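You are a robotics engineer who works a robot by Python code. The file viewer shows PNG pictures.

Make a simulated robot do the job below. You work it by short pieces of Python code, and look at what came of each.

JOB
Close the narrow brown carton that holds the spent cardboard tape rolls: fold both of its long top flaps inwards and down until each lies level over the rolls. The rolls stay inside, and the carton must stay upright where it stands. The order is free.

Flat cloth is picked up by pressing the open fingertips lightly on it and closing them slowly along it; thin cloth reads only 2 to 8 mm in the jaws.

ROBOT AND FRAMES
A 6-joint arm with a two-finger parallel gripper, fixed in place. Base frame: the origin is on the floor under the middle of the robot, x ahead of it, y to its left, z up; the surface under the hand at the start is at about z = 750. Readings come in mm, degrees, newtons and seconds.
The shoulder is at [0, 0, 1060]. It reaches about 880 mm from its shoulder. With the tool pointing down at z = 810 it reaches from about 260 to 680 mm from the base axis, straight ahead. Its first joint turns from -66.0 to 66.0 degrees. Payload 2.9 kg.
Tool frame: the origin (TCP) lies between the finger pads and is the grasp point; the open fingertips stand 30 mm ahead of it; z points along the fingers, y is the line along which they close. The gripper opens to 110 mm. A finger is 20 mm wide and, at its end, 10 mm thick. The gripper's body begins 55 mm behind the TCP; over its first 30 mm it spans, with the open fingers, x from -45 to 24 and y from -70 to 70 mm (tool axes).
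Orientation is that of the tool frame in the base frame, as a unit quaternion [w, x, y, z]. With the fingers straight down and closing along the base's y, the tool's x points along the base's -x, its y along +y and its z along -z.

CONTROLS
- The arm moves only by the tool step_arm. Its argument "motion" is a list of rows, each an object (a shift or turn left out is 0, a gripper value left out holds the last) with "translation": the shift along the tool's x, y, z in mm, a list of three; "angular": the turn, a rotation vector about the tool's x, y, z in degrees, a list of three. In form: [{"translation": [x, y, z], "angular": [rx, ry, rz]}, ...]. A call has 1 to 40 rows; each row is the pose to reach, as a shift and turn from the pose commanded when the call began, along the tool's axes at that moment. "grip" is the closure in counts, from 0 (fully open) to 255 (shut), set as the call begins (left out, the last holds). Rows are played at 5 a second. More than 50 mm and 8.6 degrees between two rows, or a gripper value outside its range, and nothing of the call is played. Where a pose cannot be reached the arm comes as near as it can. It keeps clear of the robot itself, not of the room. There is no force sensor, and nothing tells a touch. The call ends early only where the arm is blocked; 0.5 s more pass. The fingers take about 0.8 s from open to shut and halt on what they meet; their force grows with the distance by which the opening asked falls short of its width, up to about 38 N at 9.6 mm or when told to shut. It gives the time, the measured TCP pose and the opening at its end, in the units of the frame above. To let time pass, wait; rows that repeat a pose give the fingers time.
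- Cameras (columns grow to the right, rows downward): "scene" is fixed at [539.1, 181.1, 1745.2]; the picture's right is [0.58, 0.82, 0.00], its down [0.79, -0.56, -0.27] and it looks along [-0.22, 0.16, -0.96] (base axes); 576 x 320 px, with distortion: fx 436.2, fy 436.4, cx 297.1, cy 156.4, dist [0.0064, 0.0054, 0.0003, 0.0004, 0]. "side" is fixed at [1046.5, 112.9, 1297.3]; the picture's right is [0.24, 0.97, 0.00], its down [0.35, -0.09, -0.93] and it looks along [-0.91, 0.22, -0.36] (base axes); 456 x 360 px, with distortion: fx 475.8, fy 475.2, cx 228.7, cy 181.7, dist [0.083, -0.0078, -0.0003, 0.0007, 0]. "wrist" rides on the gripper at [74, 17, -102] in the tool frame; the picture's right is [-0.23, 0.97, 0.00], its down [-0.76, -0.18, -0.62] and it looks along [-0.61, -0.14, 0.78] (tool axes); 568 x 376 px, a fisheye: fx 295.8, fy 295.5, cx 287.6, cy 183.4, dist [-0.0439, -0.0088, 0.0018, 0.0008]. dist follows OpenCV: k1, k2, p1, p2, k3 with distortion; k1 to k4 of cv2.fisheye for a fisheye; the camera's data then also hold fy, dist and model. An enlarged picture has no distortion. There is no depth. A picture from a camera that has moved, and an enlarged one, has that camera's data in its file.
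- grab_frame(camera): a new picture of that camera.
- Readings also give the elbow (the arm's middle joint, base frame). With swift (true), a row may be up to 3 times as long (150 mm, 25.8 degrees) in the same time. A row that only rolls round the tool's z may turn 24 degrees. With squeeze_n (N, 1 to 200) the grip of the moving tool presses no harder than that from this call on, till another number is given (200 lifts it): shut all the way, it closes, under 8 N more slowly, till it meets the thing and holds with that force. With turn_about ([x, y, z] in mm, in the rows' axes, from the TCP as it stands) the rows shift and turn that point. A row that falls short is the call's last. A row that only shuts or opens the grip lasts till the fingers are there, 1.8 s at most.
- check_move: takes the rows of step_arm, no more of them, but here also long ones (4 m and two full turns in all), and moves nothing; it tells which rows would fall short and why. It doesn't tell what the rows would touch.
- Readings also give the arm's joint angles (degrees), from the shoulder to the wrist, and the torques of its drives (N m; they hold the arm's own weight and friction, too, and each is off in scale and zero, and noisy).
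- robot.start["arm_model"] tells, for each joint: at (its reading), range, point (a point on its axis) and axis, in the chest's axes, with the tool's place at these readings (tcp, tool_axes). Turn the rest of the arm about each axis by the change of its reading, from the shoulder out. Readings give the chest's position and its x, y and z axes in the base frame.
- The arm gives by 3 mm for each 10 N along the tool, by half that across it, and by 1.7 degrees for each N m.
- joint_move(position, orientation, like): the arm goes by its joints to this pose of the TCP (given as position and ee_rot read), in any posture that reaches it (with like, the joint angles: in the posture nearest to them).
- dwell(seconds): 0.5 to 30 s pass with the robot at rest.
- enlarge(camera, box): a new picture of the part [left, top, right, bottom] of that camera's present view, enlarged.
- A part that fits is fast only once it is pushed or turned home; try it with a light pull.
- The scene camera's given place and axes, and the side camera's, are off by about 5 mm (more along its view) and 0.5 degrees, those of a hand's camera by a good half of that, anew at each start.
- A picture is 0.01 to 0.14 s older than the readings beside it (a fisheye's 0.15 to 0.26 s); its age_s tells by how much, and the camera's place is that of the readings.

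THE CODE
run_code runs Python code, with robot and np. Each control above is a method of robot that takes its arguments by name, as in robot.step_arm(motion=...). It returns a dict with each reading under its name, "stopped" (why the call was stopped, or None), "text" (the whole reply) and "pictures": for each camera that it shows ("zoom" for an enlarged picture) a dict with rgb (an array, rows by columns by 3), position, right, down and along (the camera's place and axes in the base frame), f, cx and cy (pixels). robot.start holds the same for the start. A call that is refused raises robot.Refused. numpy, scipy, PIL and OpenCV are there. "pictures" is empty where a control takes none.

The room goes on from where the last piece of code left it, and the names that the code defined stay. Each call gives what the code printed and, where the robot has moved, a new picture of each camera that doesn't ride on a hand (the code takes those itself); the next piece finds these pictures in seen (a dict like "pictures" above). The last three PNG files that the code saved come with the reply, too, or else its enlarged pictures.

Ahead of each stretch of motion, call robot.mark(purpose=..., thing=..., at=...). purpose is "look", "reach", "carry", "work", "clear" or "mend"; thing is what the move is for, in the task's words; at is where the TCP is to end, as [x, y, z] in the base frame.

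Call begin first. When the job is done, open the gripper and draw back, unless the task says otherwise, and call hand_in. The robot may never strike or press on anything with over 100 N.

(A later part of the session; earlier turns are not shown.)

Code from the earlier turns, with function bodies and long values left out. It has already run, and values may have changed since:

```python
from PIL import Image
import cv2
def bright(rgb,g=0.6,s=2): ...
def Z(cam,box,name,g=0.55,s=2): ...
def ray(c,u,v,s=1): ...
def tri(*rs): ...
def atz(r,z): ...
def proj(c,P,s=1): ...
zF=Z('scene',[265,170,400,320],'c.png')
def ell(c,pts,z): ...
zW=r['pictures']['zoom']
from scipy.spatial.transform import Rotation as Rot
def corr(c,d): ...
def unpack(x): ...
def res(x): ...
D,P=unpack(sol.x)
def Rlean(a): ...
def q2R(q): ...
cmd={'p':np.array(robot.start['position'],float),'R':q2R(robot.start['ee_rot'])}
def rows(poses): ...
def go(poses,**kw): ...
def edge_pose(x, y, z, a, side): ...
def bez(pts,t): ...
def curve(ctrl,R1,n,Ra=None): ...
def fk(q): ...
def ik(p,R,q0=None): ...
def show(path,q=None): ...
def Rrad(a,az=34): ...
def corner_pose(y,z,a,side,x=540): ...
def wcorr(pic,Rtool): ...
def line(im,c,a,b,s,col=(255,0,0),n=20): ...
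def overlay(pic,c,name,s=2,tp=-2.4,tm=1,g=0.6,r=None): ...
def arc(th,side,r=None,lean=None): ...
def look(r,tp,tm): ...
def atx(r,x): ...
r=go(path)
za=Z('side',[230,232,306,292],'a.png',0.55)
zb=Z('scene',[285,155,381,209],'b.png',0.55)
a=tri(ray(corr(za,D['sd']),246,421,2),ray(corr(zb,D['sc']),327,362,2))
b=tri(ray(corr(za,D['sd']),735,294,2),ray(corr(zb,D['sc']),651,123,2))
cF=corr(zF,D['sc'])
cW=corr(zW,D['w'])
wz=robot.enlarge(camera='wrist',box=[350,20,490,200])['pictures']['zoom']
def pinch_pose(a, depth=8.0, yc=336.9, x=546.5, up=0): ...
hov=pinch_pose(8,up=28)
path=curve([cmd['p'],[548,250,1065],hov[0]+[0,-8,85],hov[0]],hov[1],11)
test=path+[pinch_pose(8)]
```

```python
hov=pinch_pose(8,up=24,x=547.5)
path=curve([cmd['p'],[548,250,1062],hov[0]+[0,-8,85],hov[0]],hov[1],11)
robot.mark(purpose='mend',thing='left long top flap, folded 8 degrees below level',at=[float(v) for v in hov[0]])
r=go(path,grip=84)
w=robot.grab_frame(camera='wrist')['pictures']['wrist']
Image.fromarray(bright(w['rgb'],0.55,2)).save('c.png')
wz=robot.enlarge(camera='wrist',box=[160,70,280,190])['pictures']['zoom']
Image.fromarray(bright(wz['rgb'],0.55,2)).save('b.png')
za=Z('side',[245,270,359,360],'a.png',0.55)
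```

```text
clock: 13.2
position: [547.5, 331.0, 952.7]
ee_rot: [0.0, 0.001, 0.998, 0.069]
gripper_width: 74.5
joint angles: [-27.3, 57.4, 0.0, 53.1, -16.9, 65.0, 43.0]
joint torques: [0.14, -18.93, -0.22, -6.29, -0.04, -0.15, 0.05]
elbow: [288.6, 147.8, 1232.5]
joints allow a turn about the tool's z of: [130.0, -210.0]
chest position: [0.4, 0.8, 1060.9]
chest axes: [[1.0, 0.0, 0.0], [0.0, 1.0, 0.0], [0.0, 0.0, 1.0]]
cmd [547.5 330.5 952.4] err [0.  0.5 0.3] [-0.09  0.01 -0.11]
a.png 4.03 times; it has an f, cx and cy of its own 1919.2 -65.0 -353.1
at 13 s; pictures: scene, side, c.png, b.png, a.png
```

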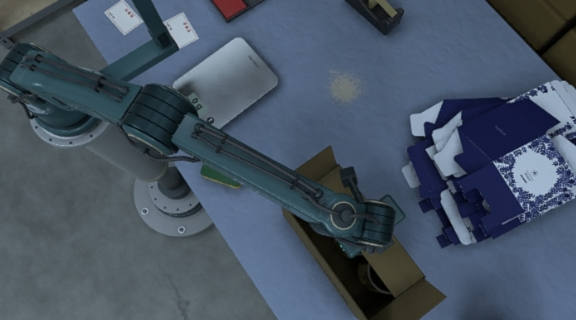

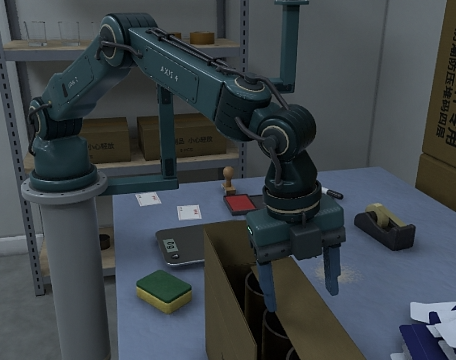

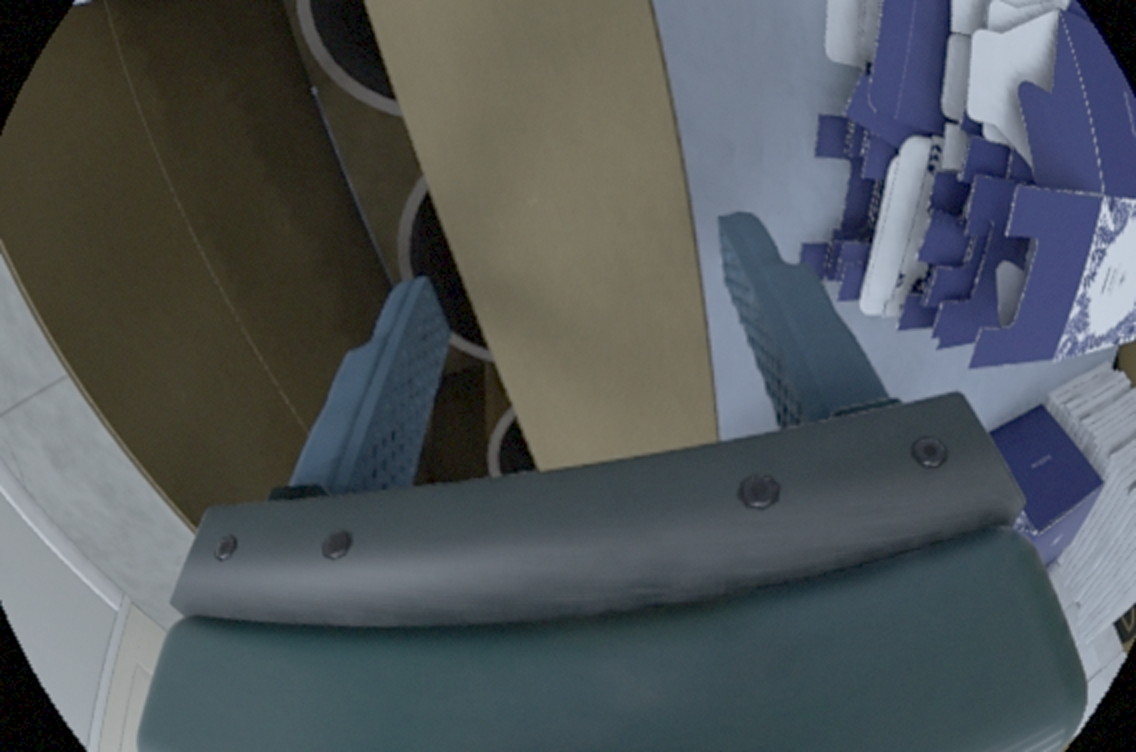

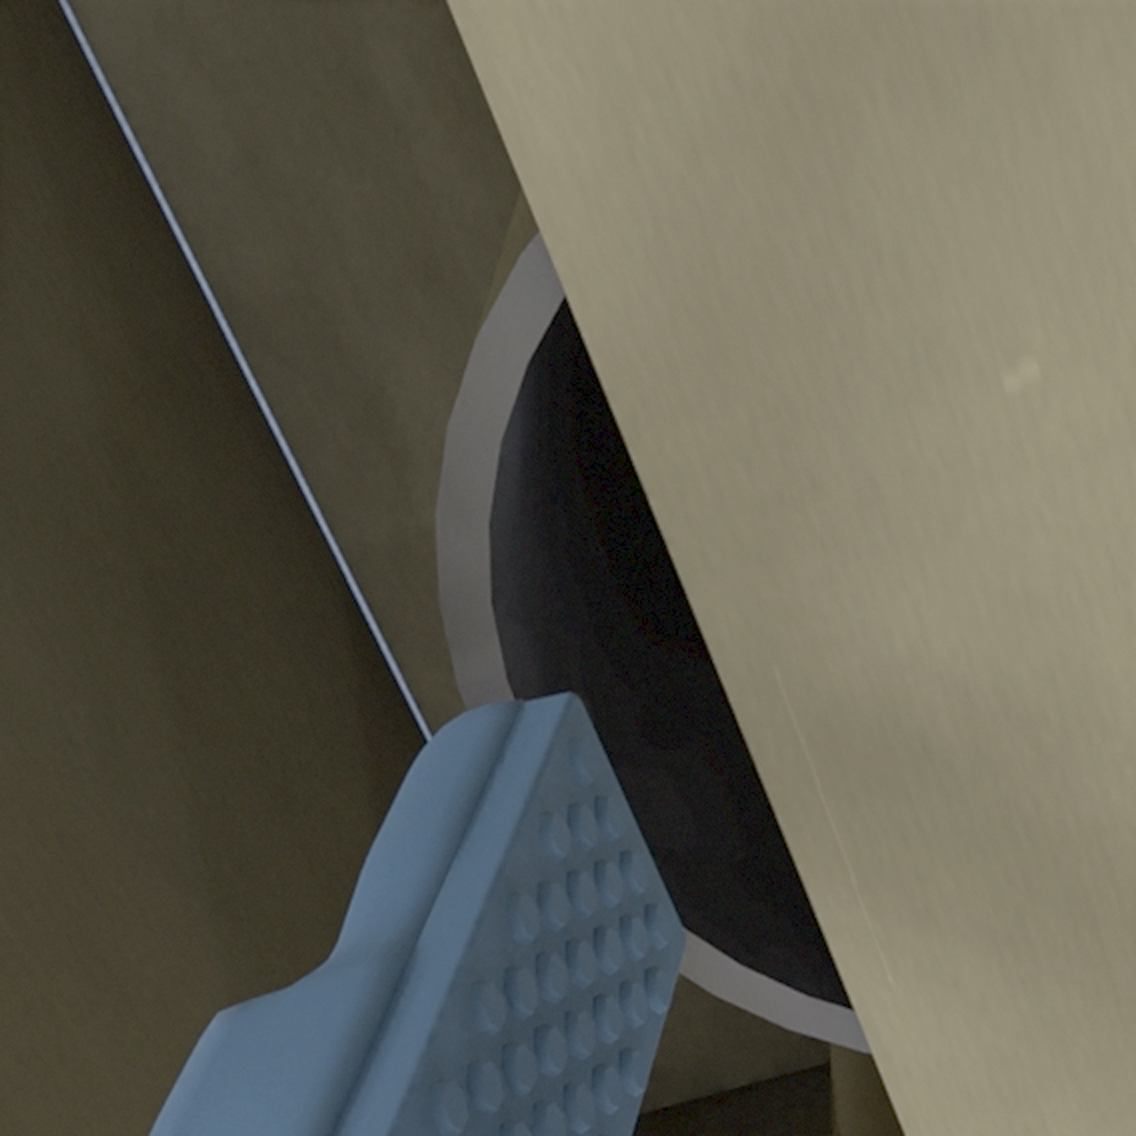

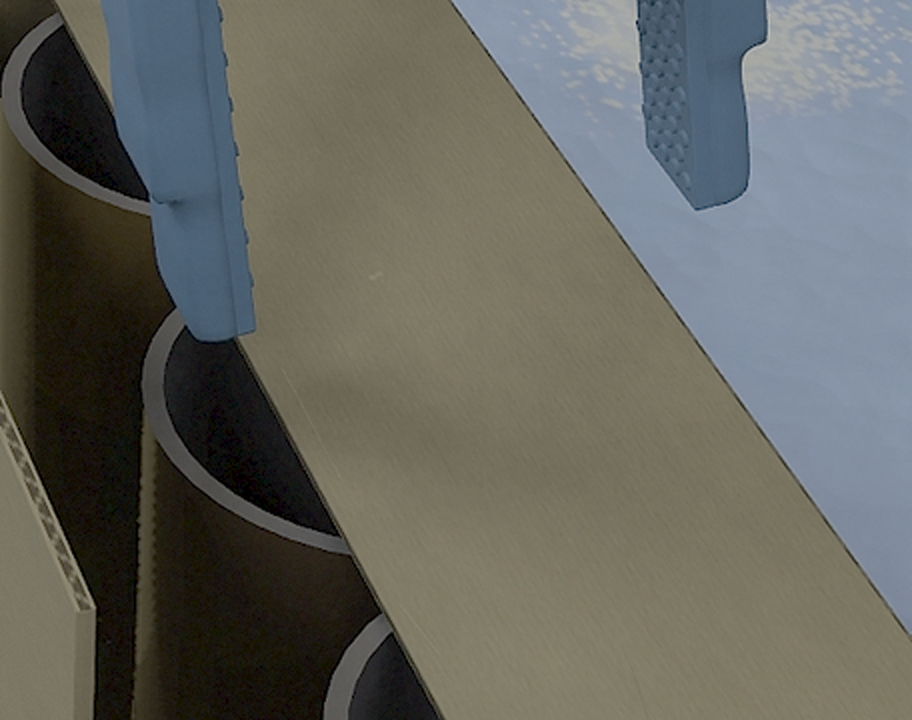

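```python
Rt=q2R(r['ee_rot']);pt=np.array(r['position'])
cw=wcorr(w,Rt);cz=wcorr(wz,Rt)
T=lambda p:(Rt.T@(p-pt)).round(1)
def attool(ry,zt):
    o,d=ry;o=Rt.T@(o-pt);d=Rt.T@d;return (o+d*(zt-o[2])/d[2]).round(1)
print('tips',attool(ray(cz,573,692,2),29.6),attool(ray(cz,686,932,2),29.6),attool(ray(cw,719,217,2),29.6))
for p in [(566,297),(700,635),(851,1007)]:
    q=atz(ray(cz,*p,2),901.9);print('edge',q,T(q))
for p in [(673,100),(693,220),(708,340)]:
    q=atz(ray(cw,*p,2),910.5);print('hinge',q,T(q))
for p in [(566,297),(503,440),(490,530),(494,600),(514,697),(686,928),(770,980),(851,1007)]:
    q=atz(ray(cz,*p,2),899.5);print('rim',q,T(q))
print(ell(cz,[(566,297),(503,440),(490,530),(494,600),(514,697),(686,928),(770,980),(851,1007)],899.5))
cs=corr(za,D['sd'])
print('side tips',atx(ray(cs,256,331,2),556.8),atx(ray(cs,696,210,2),556.8), pt+Rt@[-9.3,-37.2,29.6],pt+Rt@[-9.3,37.2,29.6])
```

```text
tips [  9.7 -37.1  29.6] [ -8.8 -36.8  29.6] [ 9.6 37.9 29.6]
edge [519.8 303.9 901.9] [ 27.6 -33.9  46.6]
edge [543.7 303.7 901.9] [  3.7 -34.   46.6]
edge [576.2 303.6 901.9] [-28.8 -34.1  46.5]
hinge [511.2 370.8 910.5] [36.4 33.5 47.3]
hinge [546.1 370.6 910.5] [ 1.5 33.4 47.2]
hinge [587.7 370.1 910.5] [-40.1  33.   47.2]
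rim [520.5 303.4 899.5] [ 26.9 -34.7  48.9]
rim [528.1 296.  899.5] [ 19.3 -42.   47.9]
rim [533.6 292.8 899.5] [ 13.8 -45.2  47.4]
rim [538.3 291.  899.5] [  9.1 -47.   47.2]
rim [545.5 289.4 899.5] [  1.9 -48.5  47. ]
rim [567.  293.8 899.5] [-19.6 -44.1  47.6]
rim [573.4 298.1 899.5] [-26.  -39.9  48.2]
rim [577.8 303.2 899.5] [-30.4 -34.8  48.9]
(array([549.3, 325.5]), np.float64(36.3))
side tips [556.8 297.8 920.2] [556.8 372.4 930.8] [556.72986872 298.20898312 918.26094172] [556.87825745 371.90093988 928.49976438]
at 13 s; pictures: none, as the robot has not moved
```

```python
p0=cmd['p'].copy();Rc=cmd['R']
path=[(p0+Rc@np.array([-1.5*min(1,s/12),-0.2*min(1,s/12),s]),Rc) for s in (2,6,11,16,20,23,24.5)]
robot.mark(purpose='mend',thing='left long top flap, folded 8 degrees below level',at=[float(v) for v in path[-1][0]])
r=go(path,grip=92)
wz=robot.enlarge(camera='wrist',box=[160,70,400,230])['pictures']['zoom']
Image.fromarray(bright(wz['rgb'],0.55,2)).save('b.png')
za=Z('side',[245,270,359,360],'a.png',0.55)
```

```text
clock: 14.8
position: [549.8, 333.9, 929.0]
ee_rot: [0.0, 0.001, 0.998, 0.069]
gripper_width: 70.1
joint angles: [-27.6, 59.5, 0.0, 53.3, -15.5, 62.8, 41.8]
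joint torques: [-0.2, -19.46, -0.13, -5.91, 0.11, -0.29, -0.04]
elbow: [293.4, 154.1, 1220.4]
joints allow a turn about the tool's z of: [130.0, -210.0]
chest position: [0.4, 0.8, 1060.9]
chest axes: [[1.0, 0.0, 0.0], [0.0, 1.0, 0.0], [0.0, 0.0, 1.0]]
cmd [549.  333.7 928.1] err [0.8 0.2 0.9] [-0.09  0.01 -0.11]
a.png 4.03 times; it has an f, cx and cy of its own 1919.2 -65.0 -353.1
at 15 s; pictures: scene, side, b.png, a.png
```

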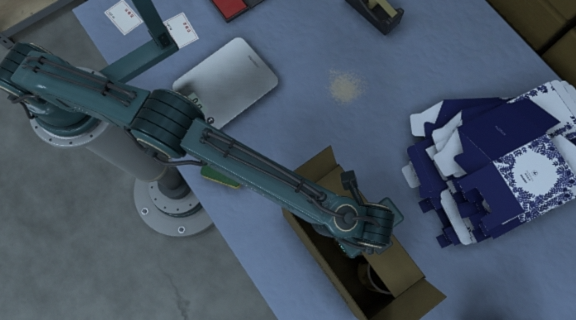

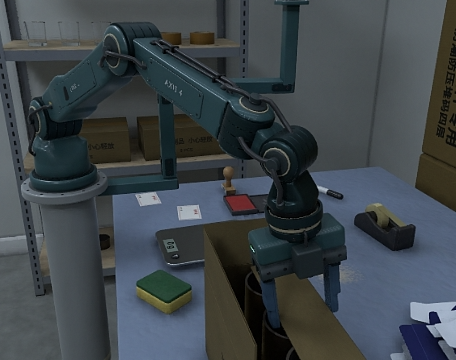

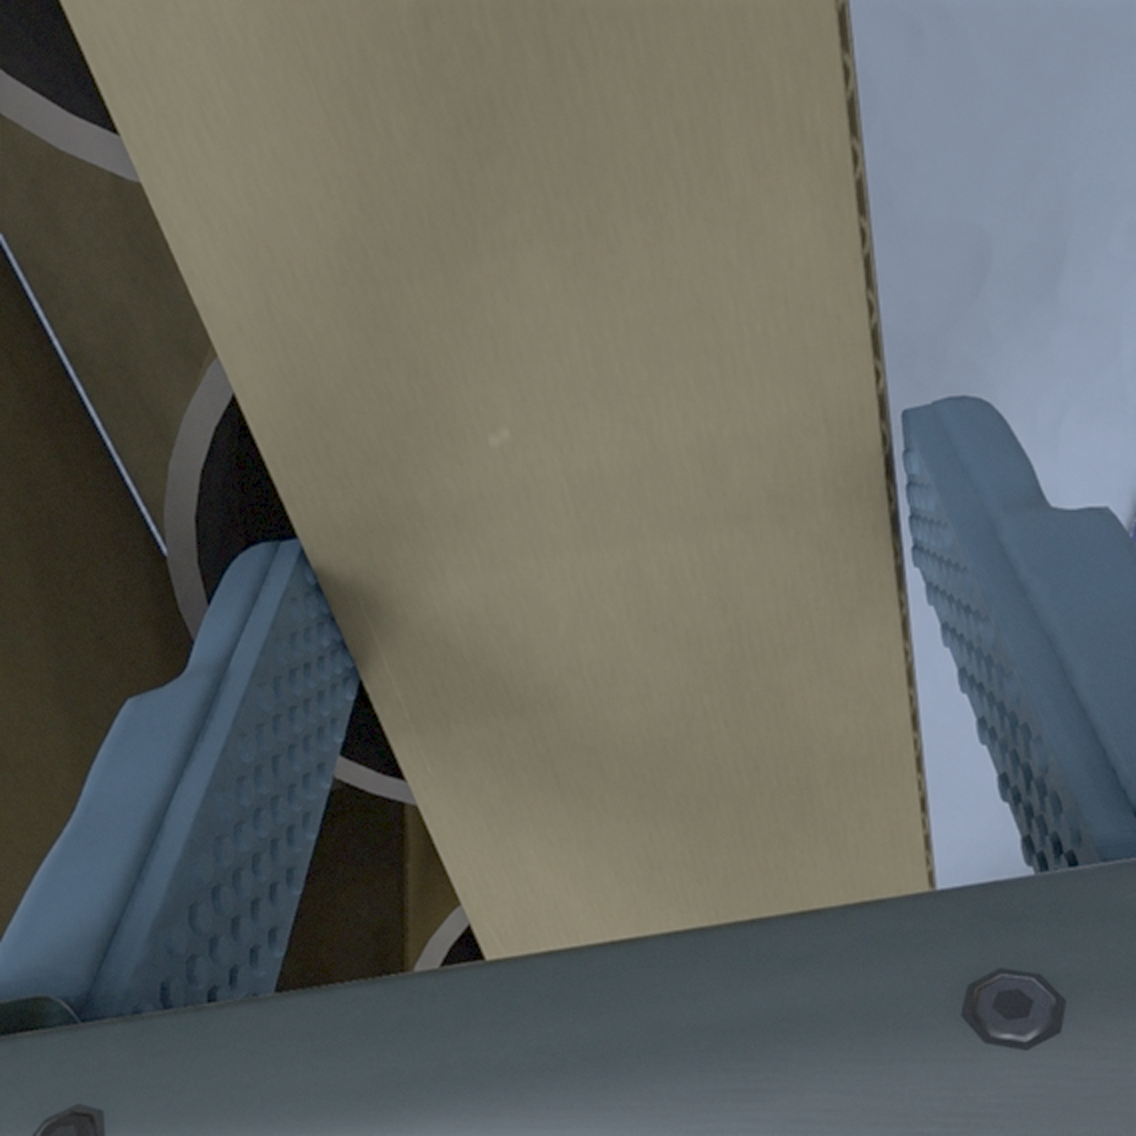

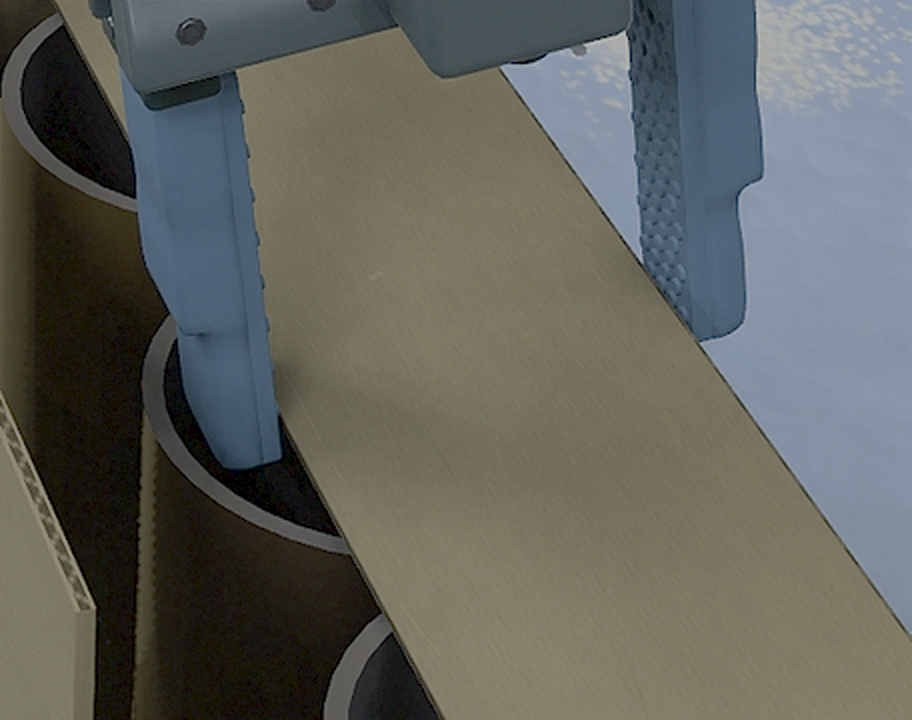

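```python
p0=cmd['p'].copy();Rc=cmd['R'].copy()
hx=np.array([p0[0],369.5,908.5])
def about(a):
    Q=Rot.from_rotvec([-np.radians(a),0,0]).as_matrix()
    return (hx+Q@(p0-hx),Q@Rc)
path=[about(a) for a in (0.7,2.2,4.0,5.8,7.3,8.0)]
print(robot.check_move(motion=rows(path))['text'])
robot.mark(purpose='mend',thing='left long top flap, folded 8 degrees below level',at=[float(v) for v in path[-1][0]])
r=go([(p0,Rc)],grip=255,squeeze_n=4)
if 62<r['gripper_width']<70:
    r=go(path)
za=Z('side',[230,232,344,322],'a.png',0.55)
zc=Z('side',[245,270,359,360],'b.png',0.55)
```

```text
every row is in reach
clock: 16.3
position: [549.4, 332.7, 928.8]
ee_rot: [0.001, 0.001, 0.998, 0.068]
gripper_width: 69.0
joint angles: [-27.7, 59.4, 0.0, 53.4, -15.3, 62.7, 41.7]
joint torques: [-0.3, -19.46, -0.19, -6.07, -0.05, -0.24, 0.05]
elbow: [291.0, 154.0, 1222.6]
joints allow a turn about the tool's z of: [130.0, -210.0]
chest position: [0.4, 0.8, 1060.9]
chest axes: [[1.0, 0.0, 0.0], [0.0, 1.0, 0.0], [0.0, 0.0, 1.0]]
cmd [549.  333.7 928.1] err [ 0.4 -1.   0.7] [-0.2  -0.11 -0.12]
clock: 17.8
position: [549.3, 337.3, 934.2]
ee_rot: [-0.002, -0.001, 1.0, 0.001]
gripper_width: 69.2
joint angles: [-31.4, 62.2, 0.0, 46.0, -0.6, 71.8, 32.0]
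joint torques: [0.22, -20.12, -0.02, -6.92, 0.07, -0.1, 0.04]
elbow: [289.8, 173.8, 1207.8]
joints allow a turn about the tool's z of: [140.0, -200.0]
chest position: [0.4, 0.8, 1060.9]
chest axes: [[1.0, 0.0, 0.0], [0.0, 1.0, 0.0], [0.0, 0.0, 1.0]]
cmd [549.  336.8 932.9] err [0.3 0.5 1.3] [0.11 0.23 0.11]
a.png 4.02 times; it has an f, cx and cy of its own 1914.0 -5.2 -201.6
b.png 4.03 times; it has an f, cx and cy of its own 1919.2 -65.0 -353.1
at 18 s; pictures: scene, side, a.png, b.png
```

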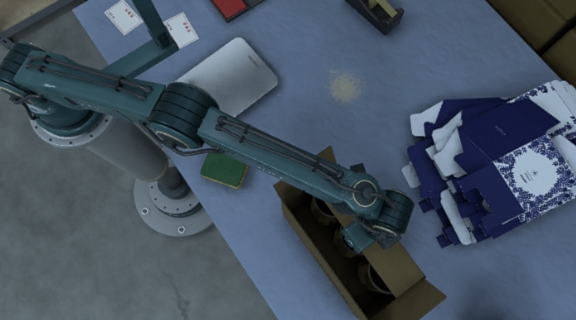

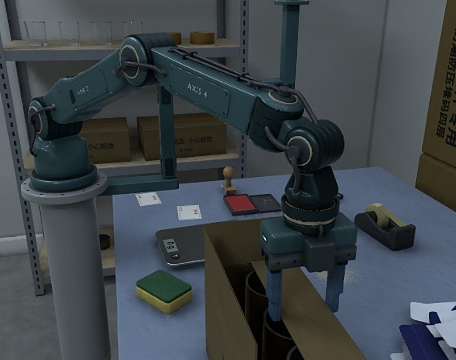

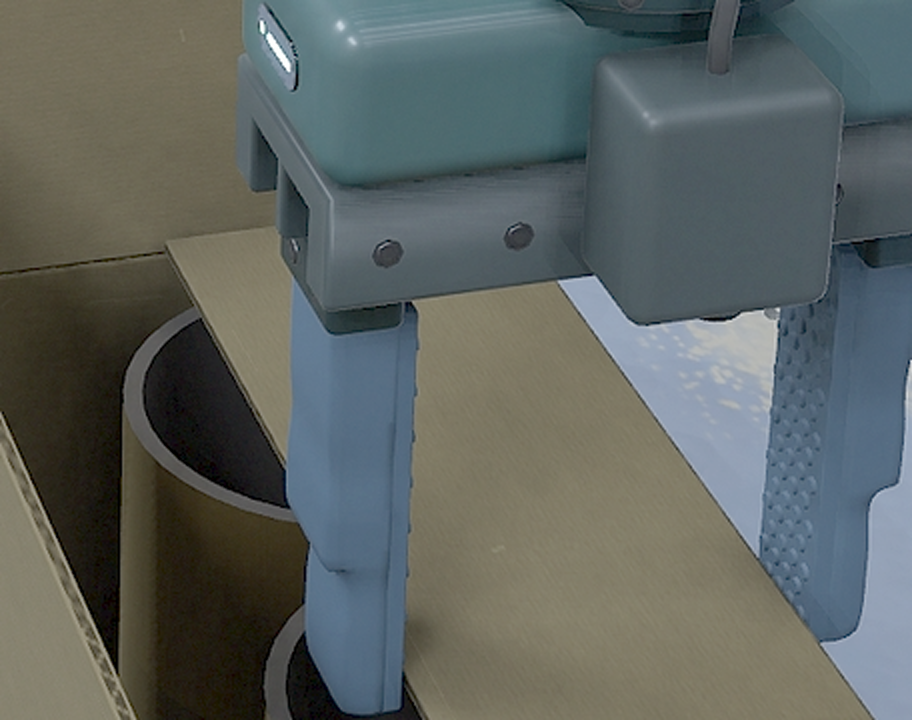

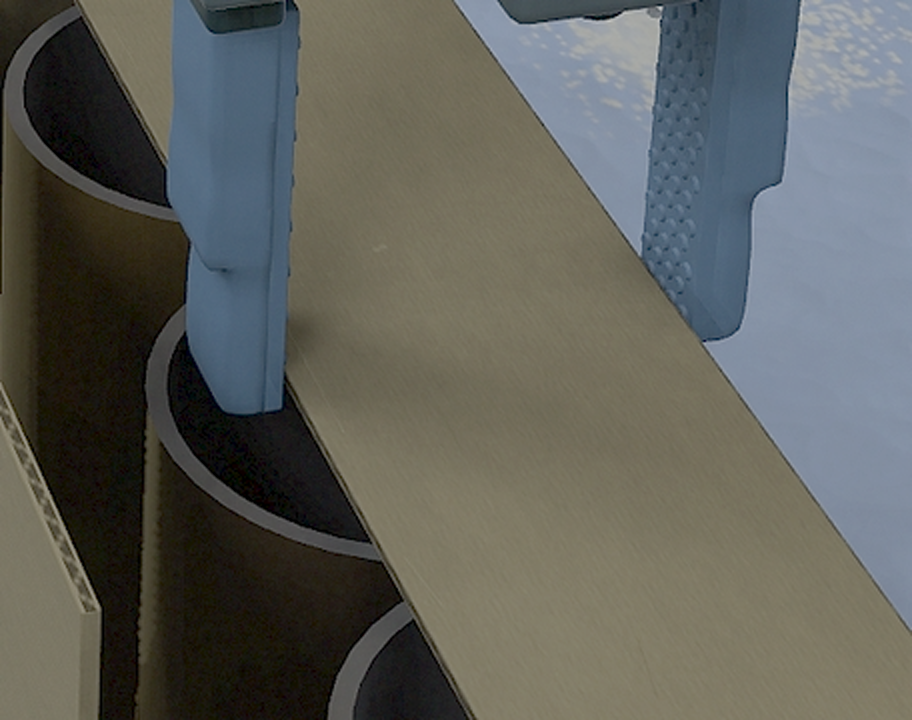

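```python
q=atx(ray(corr(za,D['sd']),165,240,2),419.2);print(q,np.degrees(np.arctan2(q[2]-911.7,67)))
```

```text
[419.2 302.9 911.3] -0.34206029135861205
at 18 s; pictures: none, as the robot has not moved
```

```python
p0=cmd['p'].copy();Rc=cmd['R'].copy()
robot.mark(purpose='clear',thing='left long top flap of the carton',at=[float(v) for v in p0+[0,0,24]])
r=go([(p0,Rc)],grip=66,squeeze_n=200)
print(r['gripper_width'])
if r['gripper_width']>76:
    ph2,Rh2=corner_pose(221,990,0,-1)
    r=go([(p0+[0,0,s],Rc) for s in (4,13,24)])
    path=curve([cmd['p'],cmd['p']+[0,-3,85],[548,245,1060],ph2],Rh2,10)
    for p,R in path: print((p+[0,0,-30]).round(0))
za=Z('side',[230,232,344,322],'a.png',0.55)
```

```text
clock: 18.6
position: [549.4, 337.3, 934.3]
ee_rot: [-0.001, -0.001, 1.0, 0.001]
gripper_width: 81.2
joint angles: [-31.4, 62.3, 0.0, 45.9, -0.6, 71.9, 32.0]
joint torques: [0.0, -19.66, -0.18, -6.36, 0.16, -0.15, 0.0]
elbow: [289.8, 173.8, 1207.8]
joints allow a turn about the tool's z of: [140.0, -200.0]
chest position: [0.4, 0.8, 1060.9]
chest axes: [[1.0, 0.0, 0.0], [0.0, 1.0, 0.0], [0.0, 0.0, 1.0]]
cmd [549.  336.8 932.9] err [0.4 0.5 1.4] [0.11 0.11 0.11]
81.2
clock: 19.6
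position: [548.5, 336.6, 958.7]
ee_rot: [-0.002, -0.001, 1.0, 0.001]
gripper_width: 81.2
joint angles: [-31.4, 60.9, 0.0, 44.2, -0.7, 74.9, 32.1]
joint torques: [0.01, -19.58, -0.02, -6.53, 0.14, -0.09, 0.01]
elbow: [285.2, 173.8, 1212.6]
joints allow a turn about the tool's z of: [140.0, -200.0]
chest position: [0.4, 0.8, 1060.9]
chest axes: [[1.0, 0.0, 0.0], [0.0, 1.0, 0.0], [0.0, 0.0, 1.0]]
cmd [549.  336.8 956.9] err [-0.5 -0.2  1.8] [0.11 0.23 0.11]
[549. 336. 934.]
[549. 333. 951.]
[549. 324. 973.]
[549. 308. 992.]
[ 548.  286. 1005.]
[ 548.  261. 1010.]
[ 548.  240. 1007.]
[ 548.  224. 1000.]
[548. 215. 992.]
[548. 212. 989.]
a.png 4.02 times; it has an f, cx and cy of its own 1914.0 -5.2 -201.6
at 20 s; pictures: scene, side, a.png
```

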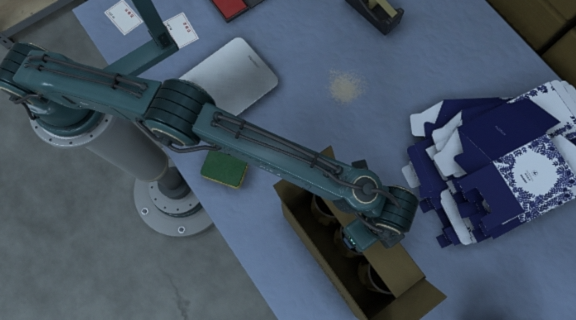

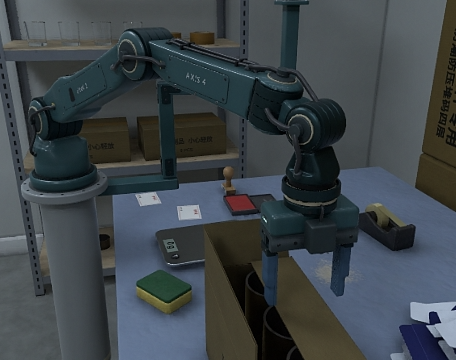

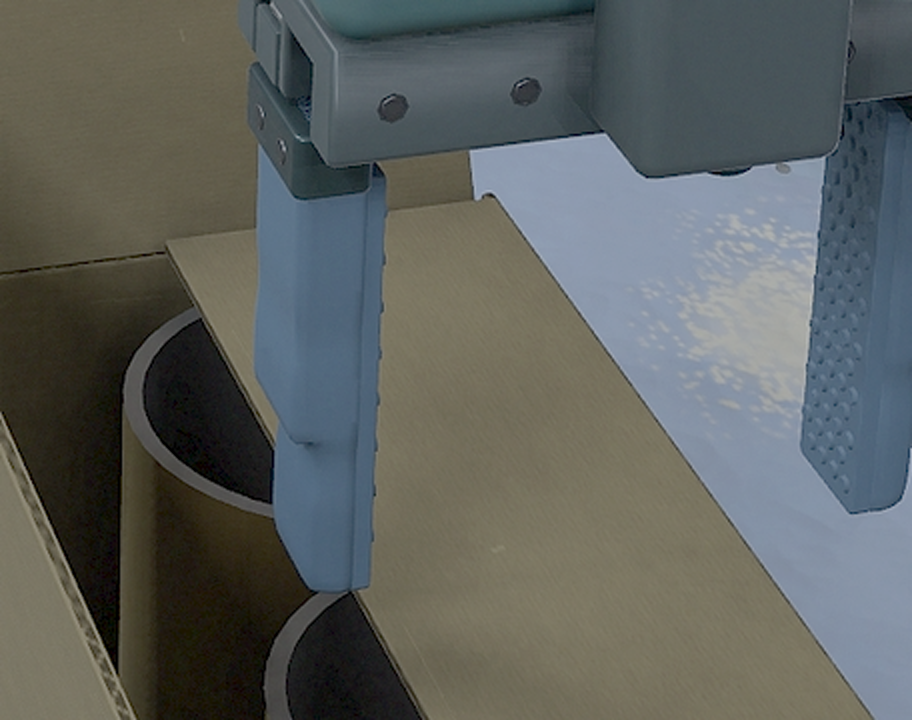

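```python
HM=(232.2,908.)
pe,Re=corner_pose(225,967,0,-1)
path=curve([cmd['p'],cmd['p']+[0,-3,95],[548,235,1085],[548,203,1050],pe],Re,12)
for p,R in path: print((p+[0,0,-30]).round(0))
ok=all((p[2]-30>988) or p[1]<217 or p[1]>300 for p,R in path)
path2=[arc(t,-1) for t in (0,5,11,17,23,29)]
c=robot.check_move(motion=rows(path+path2))['text'];print(ok,c)
if ok and 'every row' in c:
    robot.mark(purpose='reach',thing='right long top flap of the carton',at=[float(v) for v in pe])
    r=go(path,grip=255)
    robot.mark(purpose='work',thing='right long top flap of the carton',at=[float(v) for v in path2[-1][0]])
    r=go(path2)
    L=look(r,90,29)
```

```text
[549. 336. 934.]
[549. 333. 953.]
[549. 323. 977.]
[ 549.  306. 1000.]
[ 549.  282. 1017.]
[ 548.  257. 1024.]
[ 548.  236. 1022.]
[ 548.  221. 1011.]
[548. 215. 996.]
[548. 214. 981.]
[548. 215. 970.]
[548. 216. 966.]
True every row is in reach
clock: 22.3
position: [547.5, 214.0, 997.4]
ee_rot: [-0.001, -0.001, 1.0, 0.001]
gripper_width: 0.1
joint angles: [-21.3, 47.0, 0.0, 65.2, -0.5, 67.9, 21.8]
joint torques: [0.32, -17.85, -0.1, -5.89, 0.19, -0.2, -0.01]
elbow: [268.5, 105.6, 1289.4]
joints allow a turn about the tool's z of: [150.0, -190.0]
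chest position: [0.4, 0.8, 1060.9]
chest axes: [[1.0, 0.0, 0.0], [0.0, 1.0, 0.0], [0.0, 0.0, 1.0]]
cmd [548. 216. 996.] err [-0.5 -2.   1.4] [0.11 0.11 0.11]
clock: 23.8
position: [547.8, 248.0, 988.5]
ee_rot: [-0.001, -0.001, 1.0, 0.001]
gripper_width: 0.1
joint angles: [-24.2, 49.9, 0.0, 61.0, -0.4, 69.2, 24.6]
joint torques: [0.02, -17.93, -0.15, -6.35, 0.22, -0.2, 0.06]
elbow: [273.4, 122.8, 1273.1]
joints allow a turn about the tool's z of: [140.0, -190.0]
chest position: [0.4, 0.8, 1060.9]
chest axes: [[1.0, 0.0, 0.0], [0.0, 1.0, 0.0], [0.0, 0.0, 1.0]]
cmd [548.  248.2 987.3] err [-0.2 -0.2  1.2] [0.11 0.11 0.11]
at 24 s; pictures: scene, side, c.png, a.png, b.png
```

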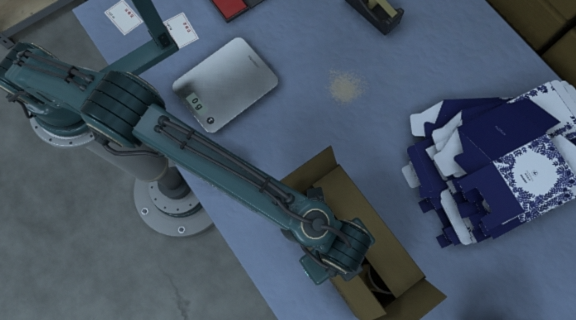

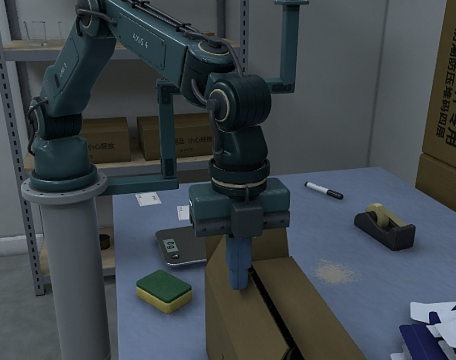

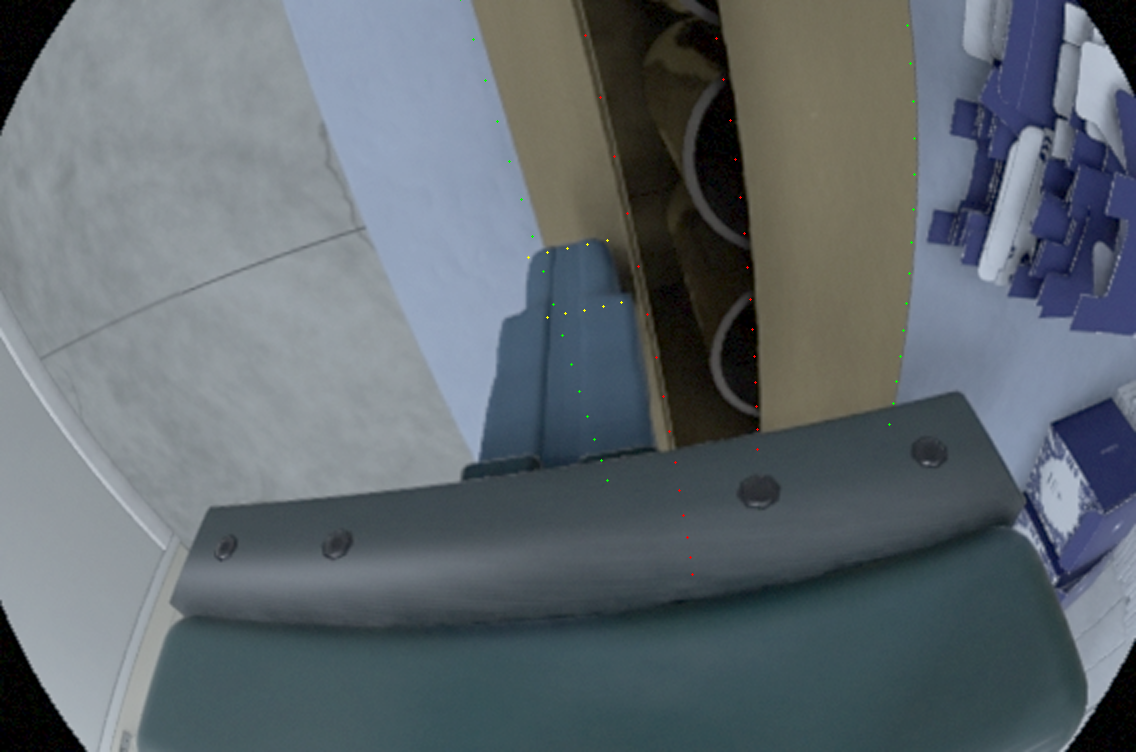

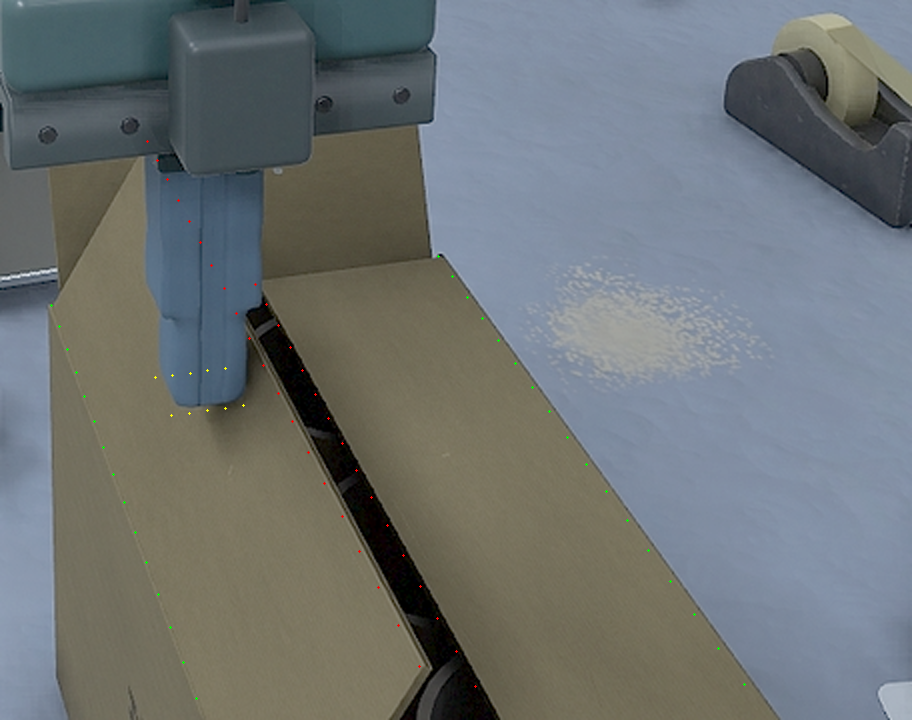

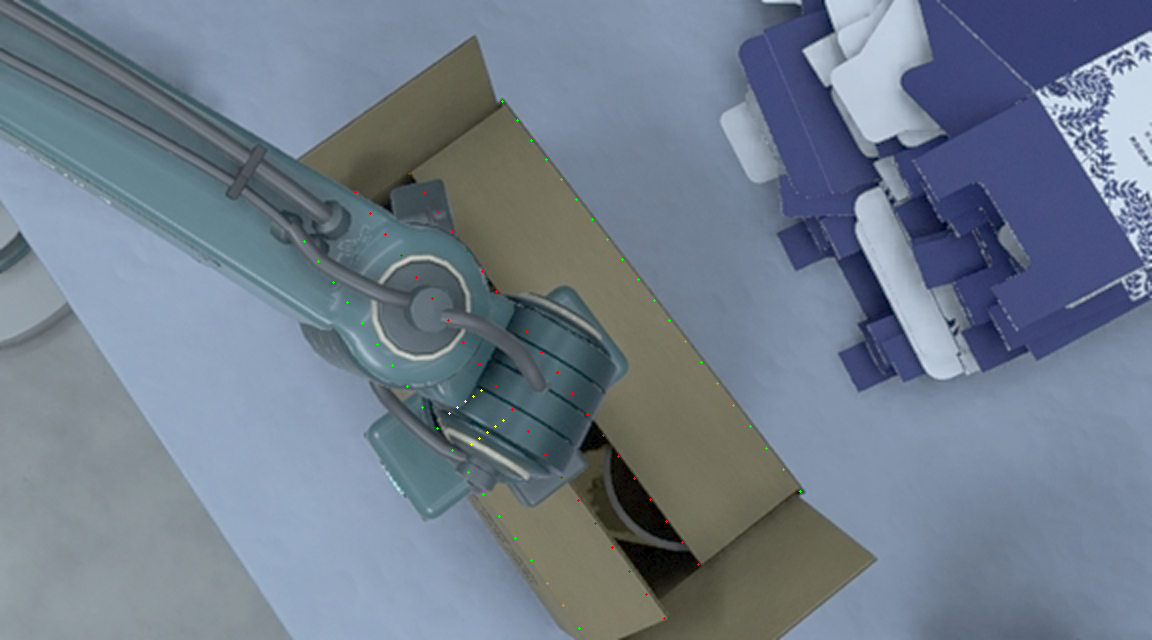

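```python
path=[arc(t,-1) for t in (34,42,51,60,69,77,83,87,89,89.7)]
robot.mark(purpose='work',thing='right long top flap of the carton',at=[float(v) for v in path[-1][0]])
r=go(path)
w=robot.grab_frame(camera='wrist')['pictures']['wrist']
Image.fromarray(bright(w['rgb'],0.55,2)).save('c.png')
za=Z('side',[195,240,347,360],'a.png',0.55)
zb=Z('scene',[345,255,460,320],'b.png',0.55)
```

```text
clock: 25.9
position: [549.1, 273.3, 942.4]
ee_rot: [-0.001, -0.001, 1.0, 0.002]
gripper_width: 0.1
joint angles: [-26.4, 54.8, 0.0, 60.0, -0.5, 65.2, 26.9]
joint torques: [0.16, -18.08, -0.09, -5.71, 0.3, -0.12, -0.01]
elbow: [281.6, 142.7, 1248.4]
joints allow a turn about the tool's z of: [140.0, -200.0]
chest position: [0.4, 0.8, 1060.9]
chest axes: [[1.0, 0.0, 0.0], [0.0, 1.0, 0.0], [0.0, 0.0, 1.0]]
cmd [548.  273.2 939.8] err [1.1 0.1 2.6] [0.23 0.11 0.11]
a.png 3.02 times; it has an f, cx and cy of its own 1434.6 101.5 -173.8
b.png 4.93 times; it has an f, cx and cy of its own 2148.3 -230.1 -484.3
at 26 s; pictures: scene, side, c.png, a.png, b.png
```

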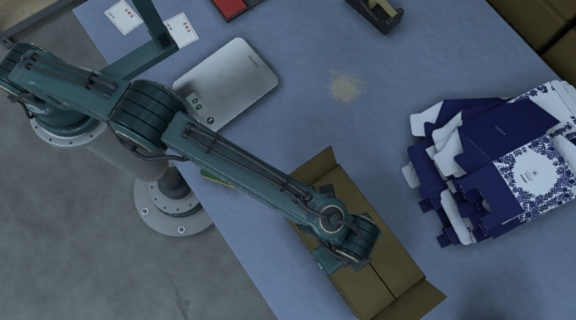

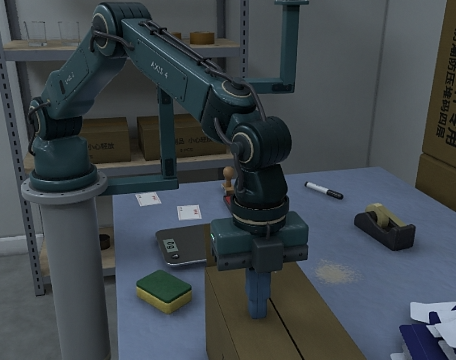

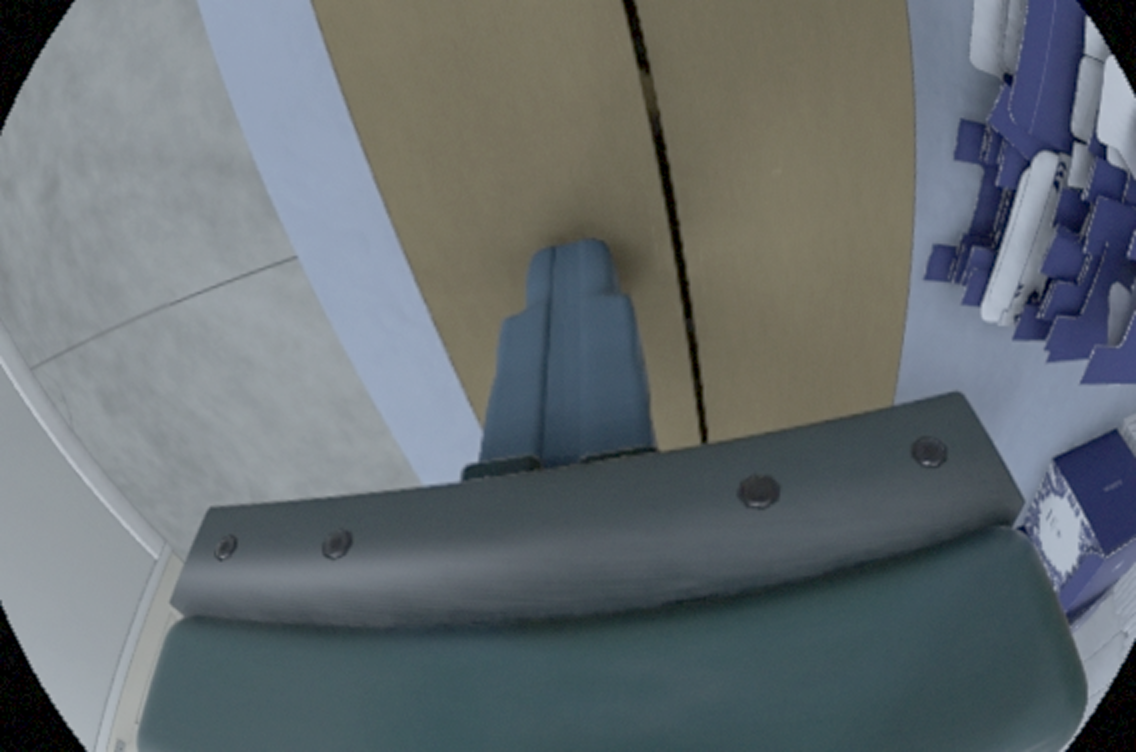

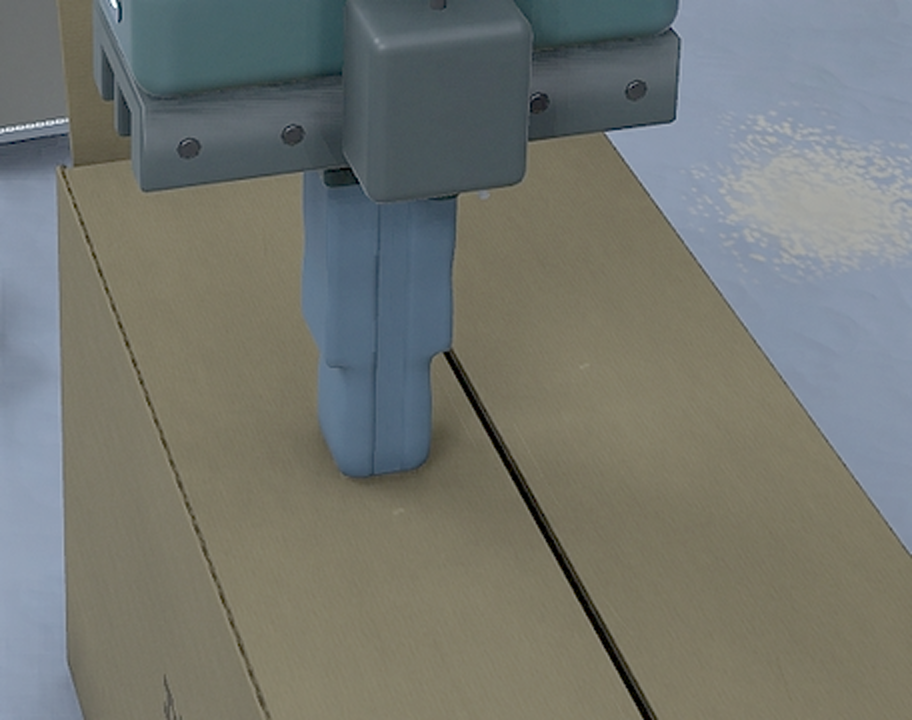

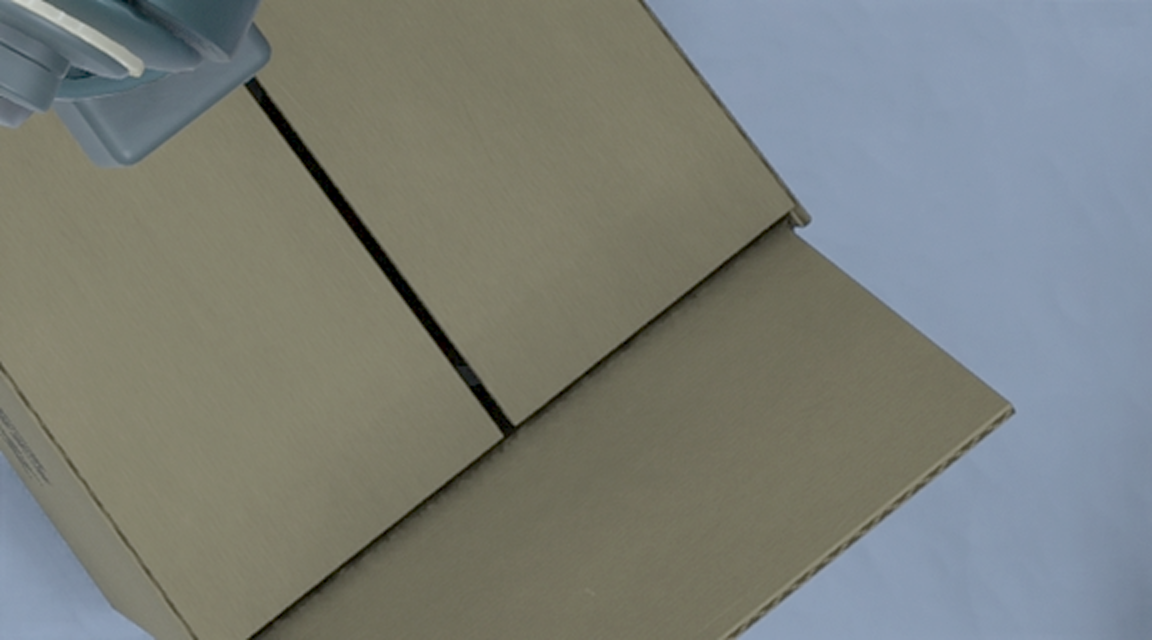

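```python
def edge_h(side_pts,scene_pt):
    cs=corr(za,D['sd']);o,d1=ray(cs,*side_pts[0],2);_,d2=ray(cs,*side_pts[1],2);n=np.cross(d1,d2)
    o2,d=ray(corr(zb,D['sc']),*scene_pt,2)
    return (o2+d*((o-o2)@n)/(d@n)).round(1)
print('right flap edge',edge_h([(444,356),(641,718)],(503,436)))
print('left flap edge',edge_h([(452,351),(659,718)],(514,427)))
print('right hinge',edge_h([(67,168),(271,718)],(198,638)))
```

```text
right flap edge [678.5 300.2 911.6]
left flap edge [678.  302.5 914.4]
right hinge [673.7 232.8 910.2]
at 26 s; pictures: none, as the robot has not moved
```

```python
zs=Z('side',[262,300,338,360],'a.png',0.45)
wz=robot.enlarge(camera='wrist',box=[300,60,380,140])['pictures']['zoom']
Image.fromarray(bright(wz['rgb'],0.5,2)).save('b.png')
g=cv2.cvtColor(zs['rgb'],cv2.COLOR_RGB2GRAY).astype(int)
for v in (150,250,340):
    u=int(np.argmin(g[v,:300]));print(v,u-12,g[v,u-12:u+18])
g=cv2.cvtColor(wz['rgb'],cv2.COLOR_RGB2GRAY).astype(int)
for v in (200,400):
    u=int(np.argmin(g[v,150:]))+150;print(v,u-35,g[v,u-35:u+35])
```

```text
a.png 6.05 times; it has an f, cx and cy of its own 2879.9 -199.1 -709.6
150 117 [54 51 54 51 52 52 52 53 57 61 35  1  0  0  0  1  0  0 10 14  7 10 15 33
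 45 53 56 54 53 54]
250 171 [62 61 62 63 63 65 63 63 63 68 69 31  0  0  0  0  0  0  0 12 21 20 16 10
 26 49 57 62 63 63]
340 220 [65 64 66 66 66 65 64 64 64 66 74 44  0  0  0  0  1  0  0  0 21 19 13 17
 22 31 45 62 66 65]
200 165 [55 56 56 54 57 57 57 58 57 58 59 59 58 59 57 57 56 56 57 56 56 56 57 57
 57 58 57 56 55 53 48 38 29 16  3  0  0  0  0  1  1  0  0  1  0  1  0  0
  1  1  0  0  0  0  0  0  0  1  0  0  1  0  0  0  0  0  2  1  0  1]
400 193 [51 51 51 50 51 50 51 51 52 55 54 54 54 54 54 53 53 54 53 54 54 54 52 54
 53 55 56 57 57 52 48 46 36 20  4  0  0  1  0  0  0  0  0  0  0  1  0  1
  0  0  0  0  0  0  0  0  0  0  1  0  0  1  1  0  0  0  0  1  4 14]
at 26 s; pictures: a.png, b.png
```

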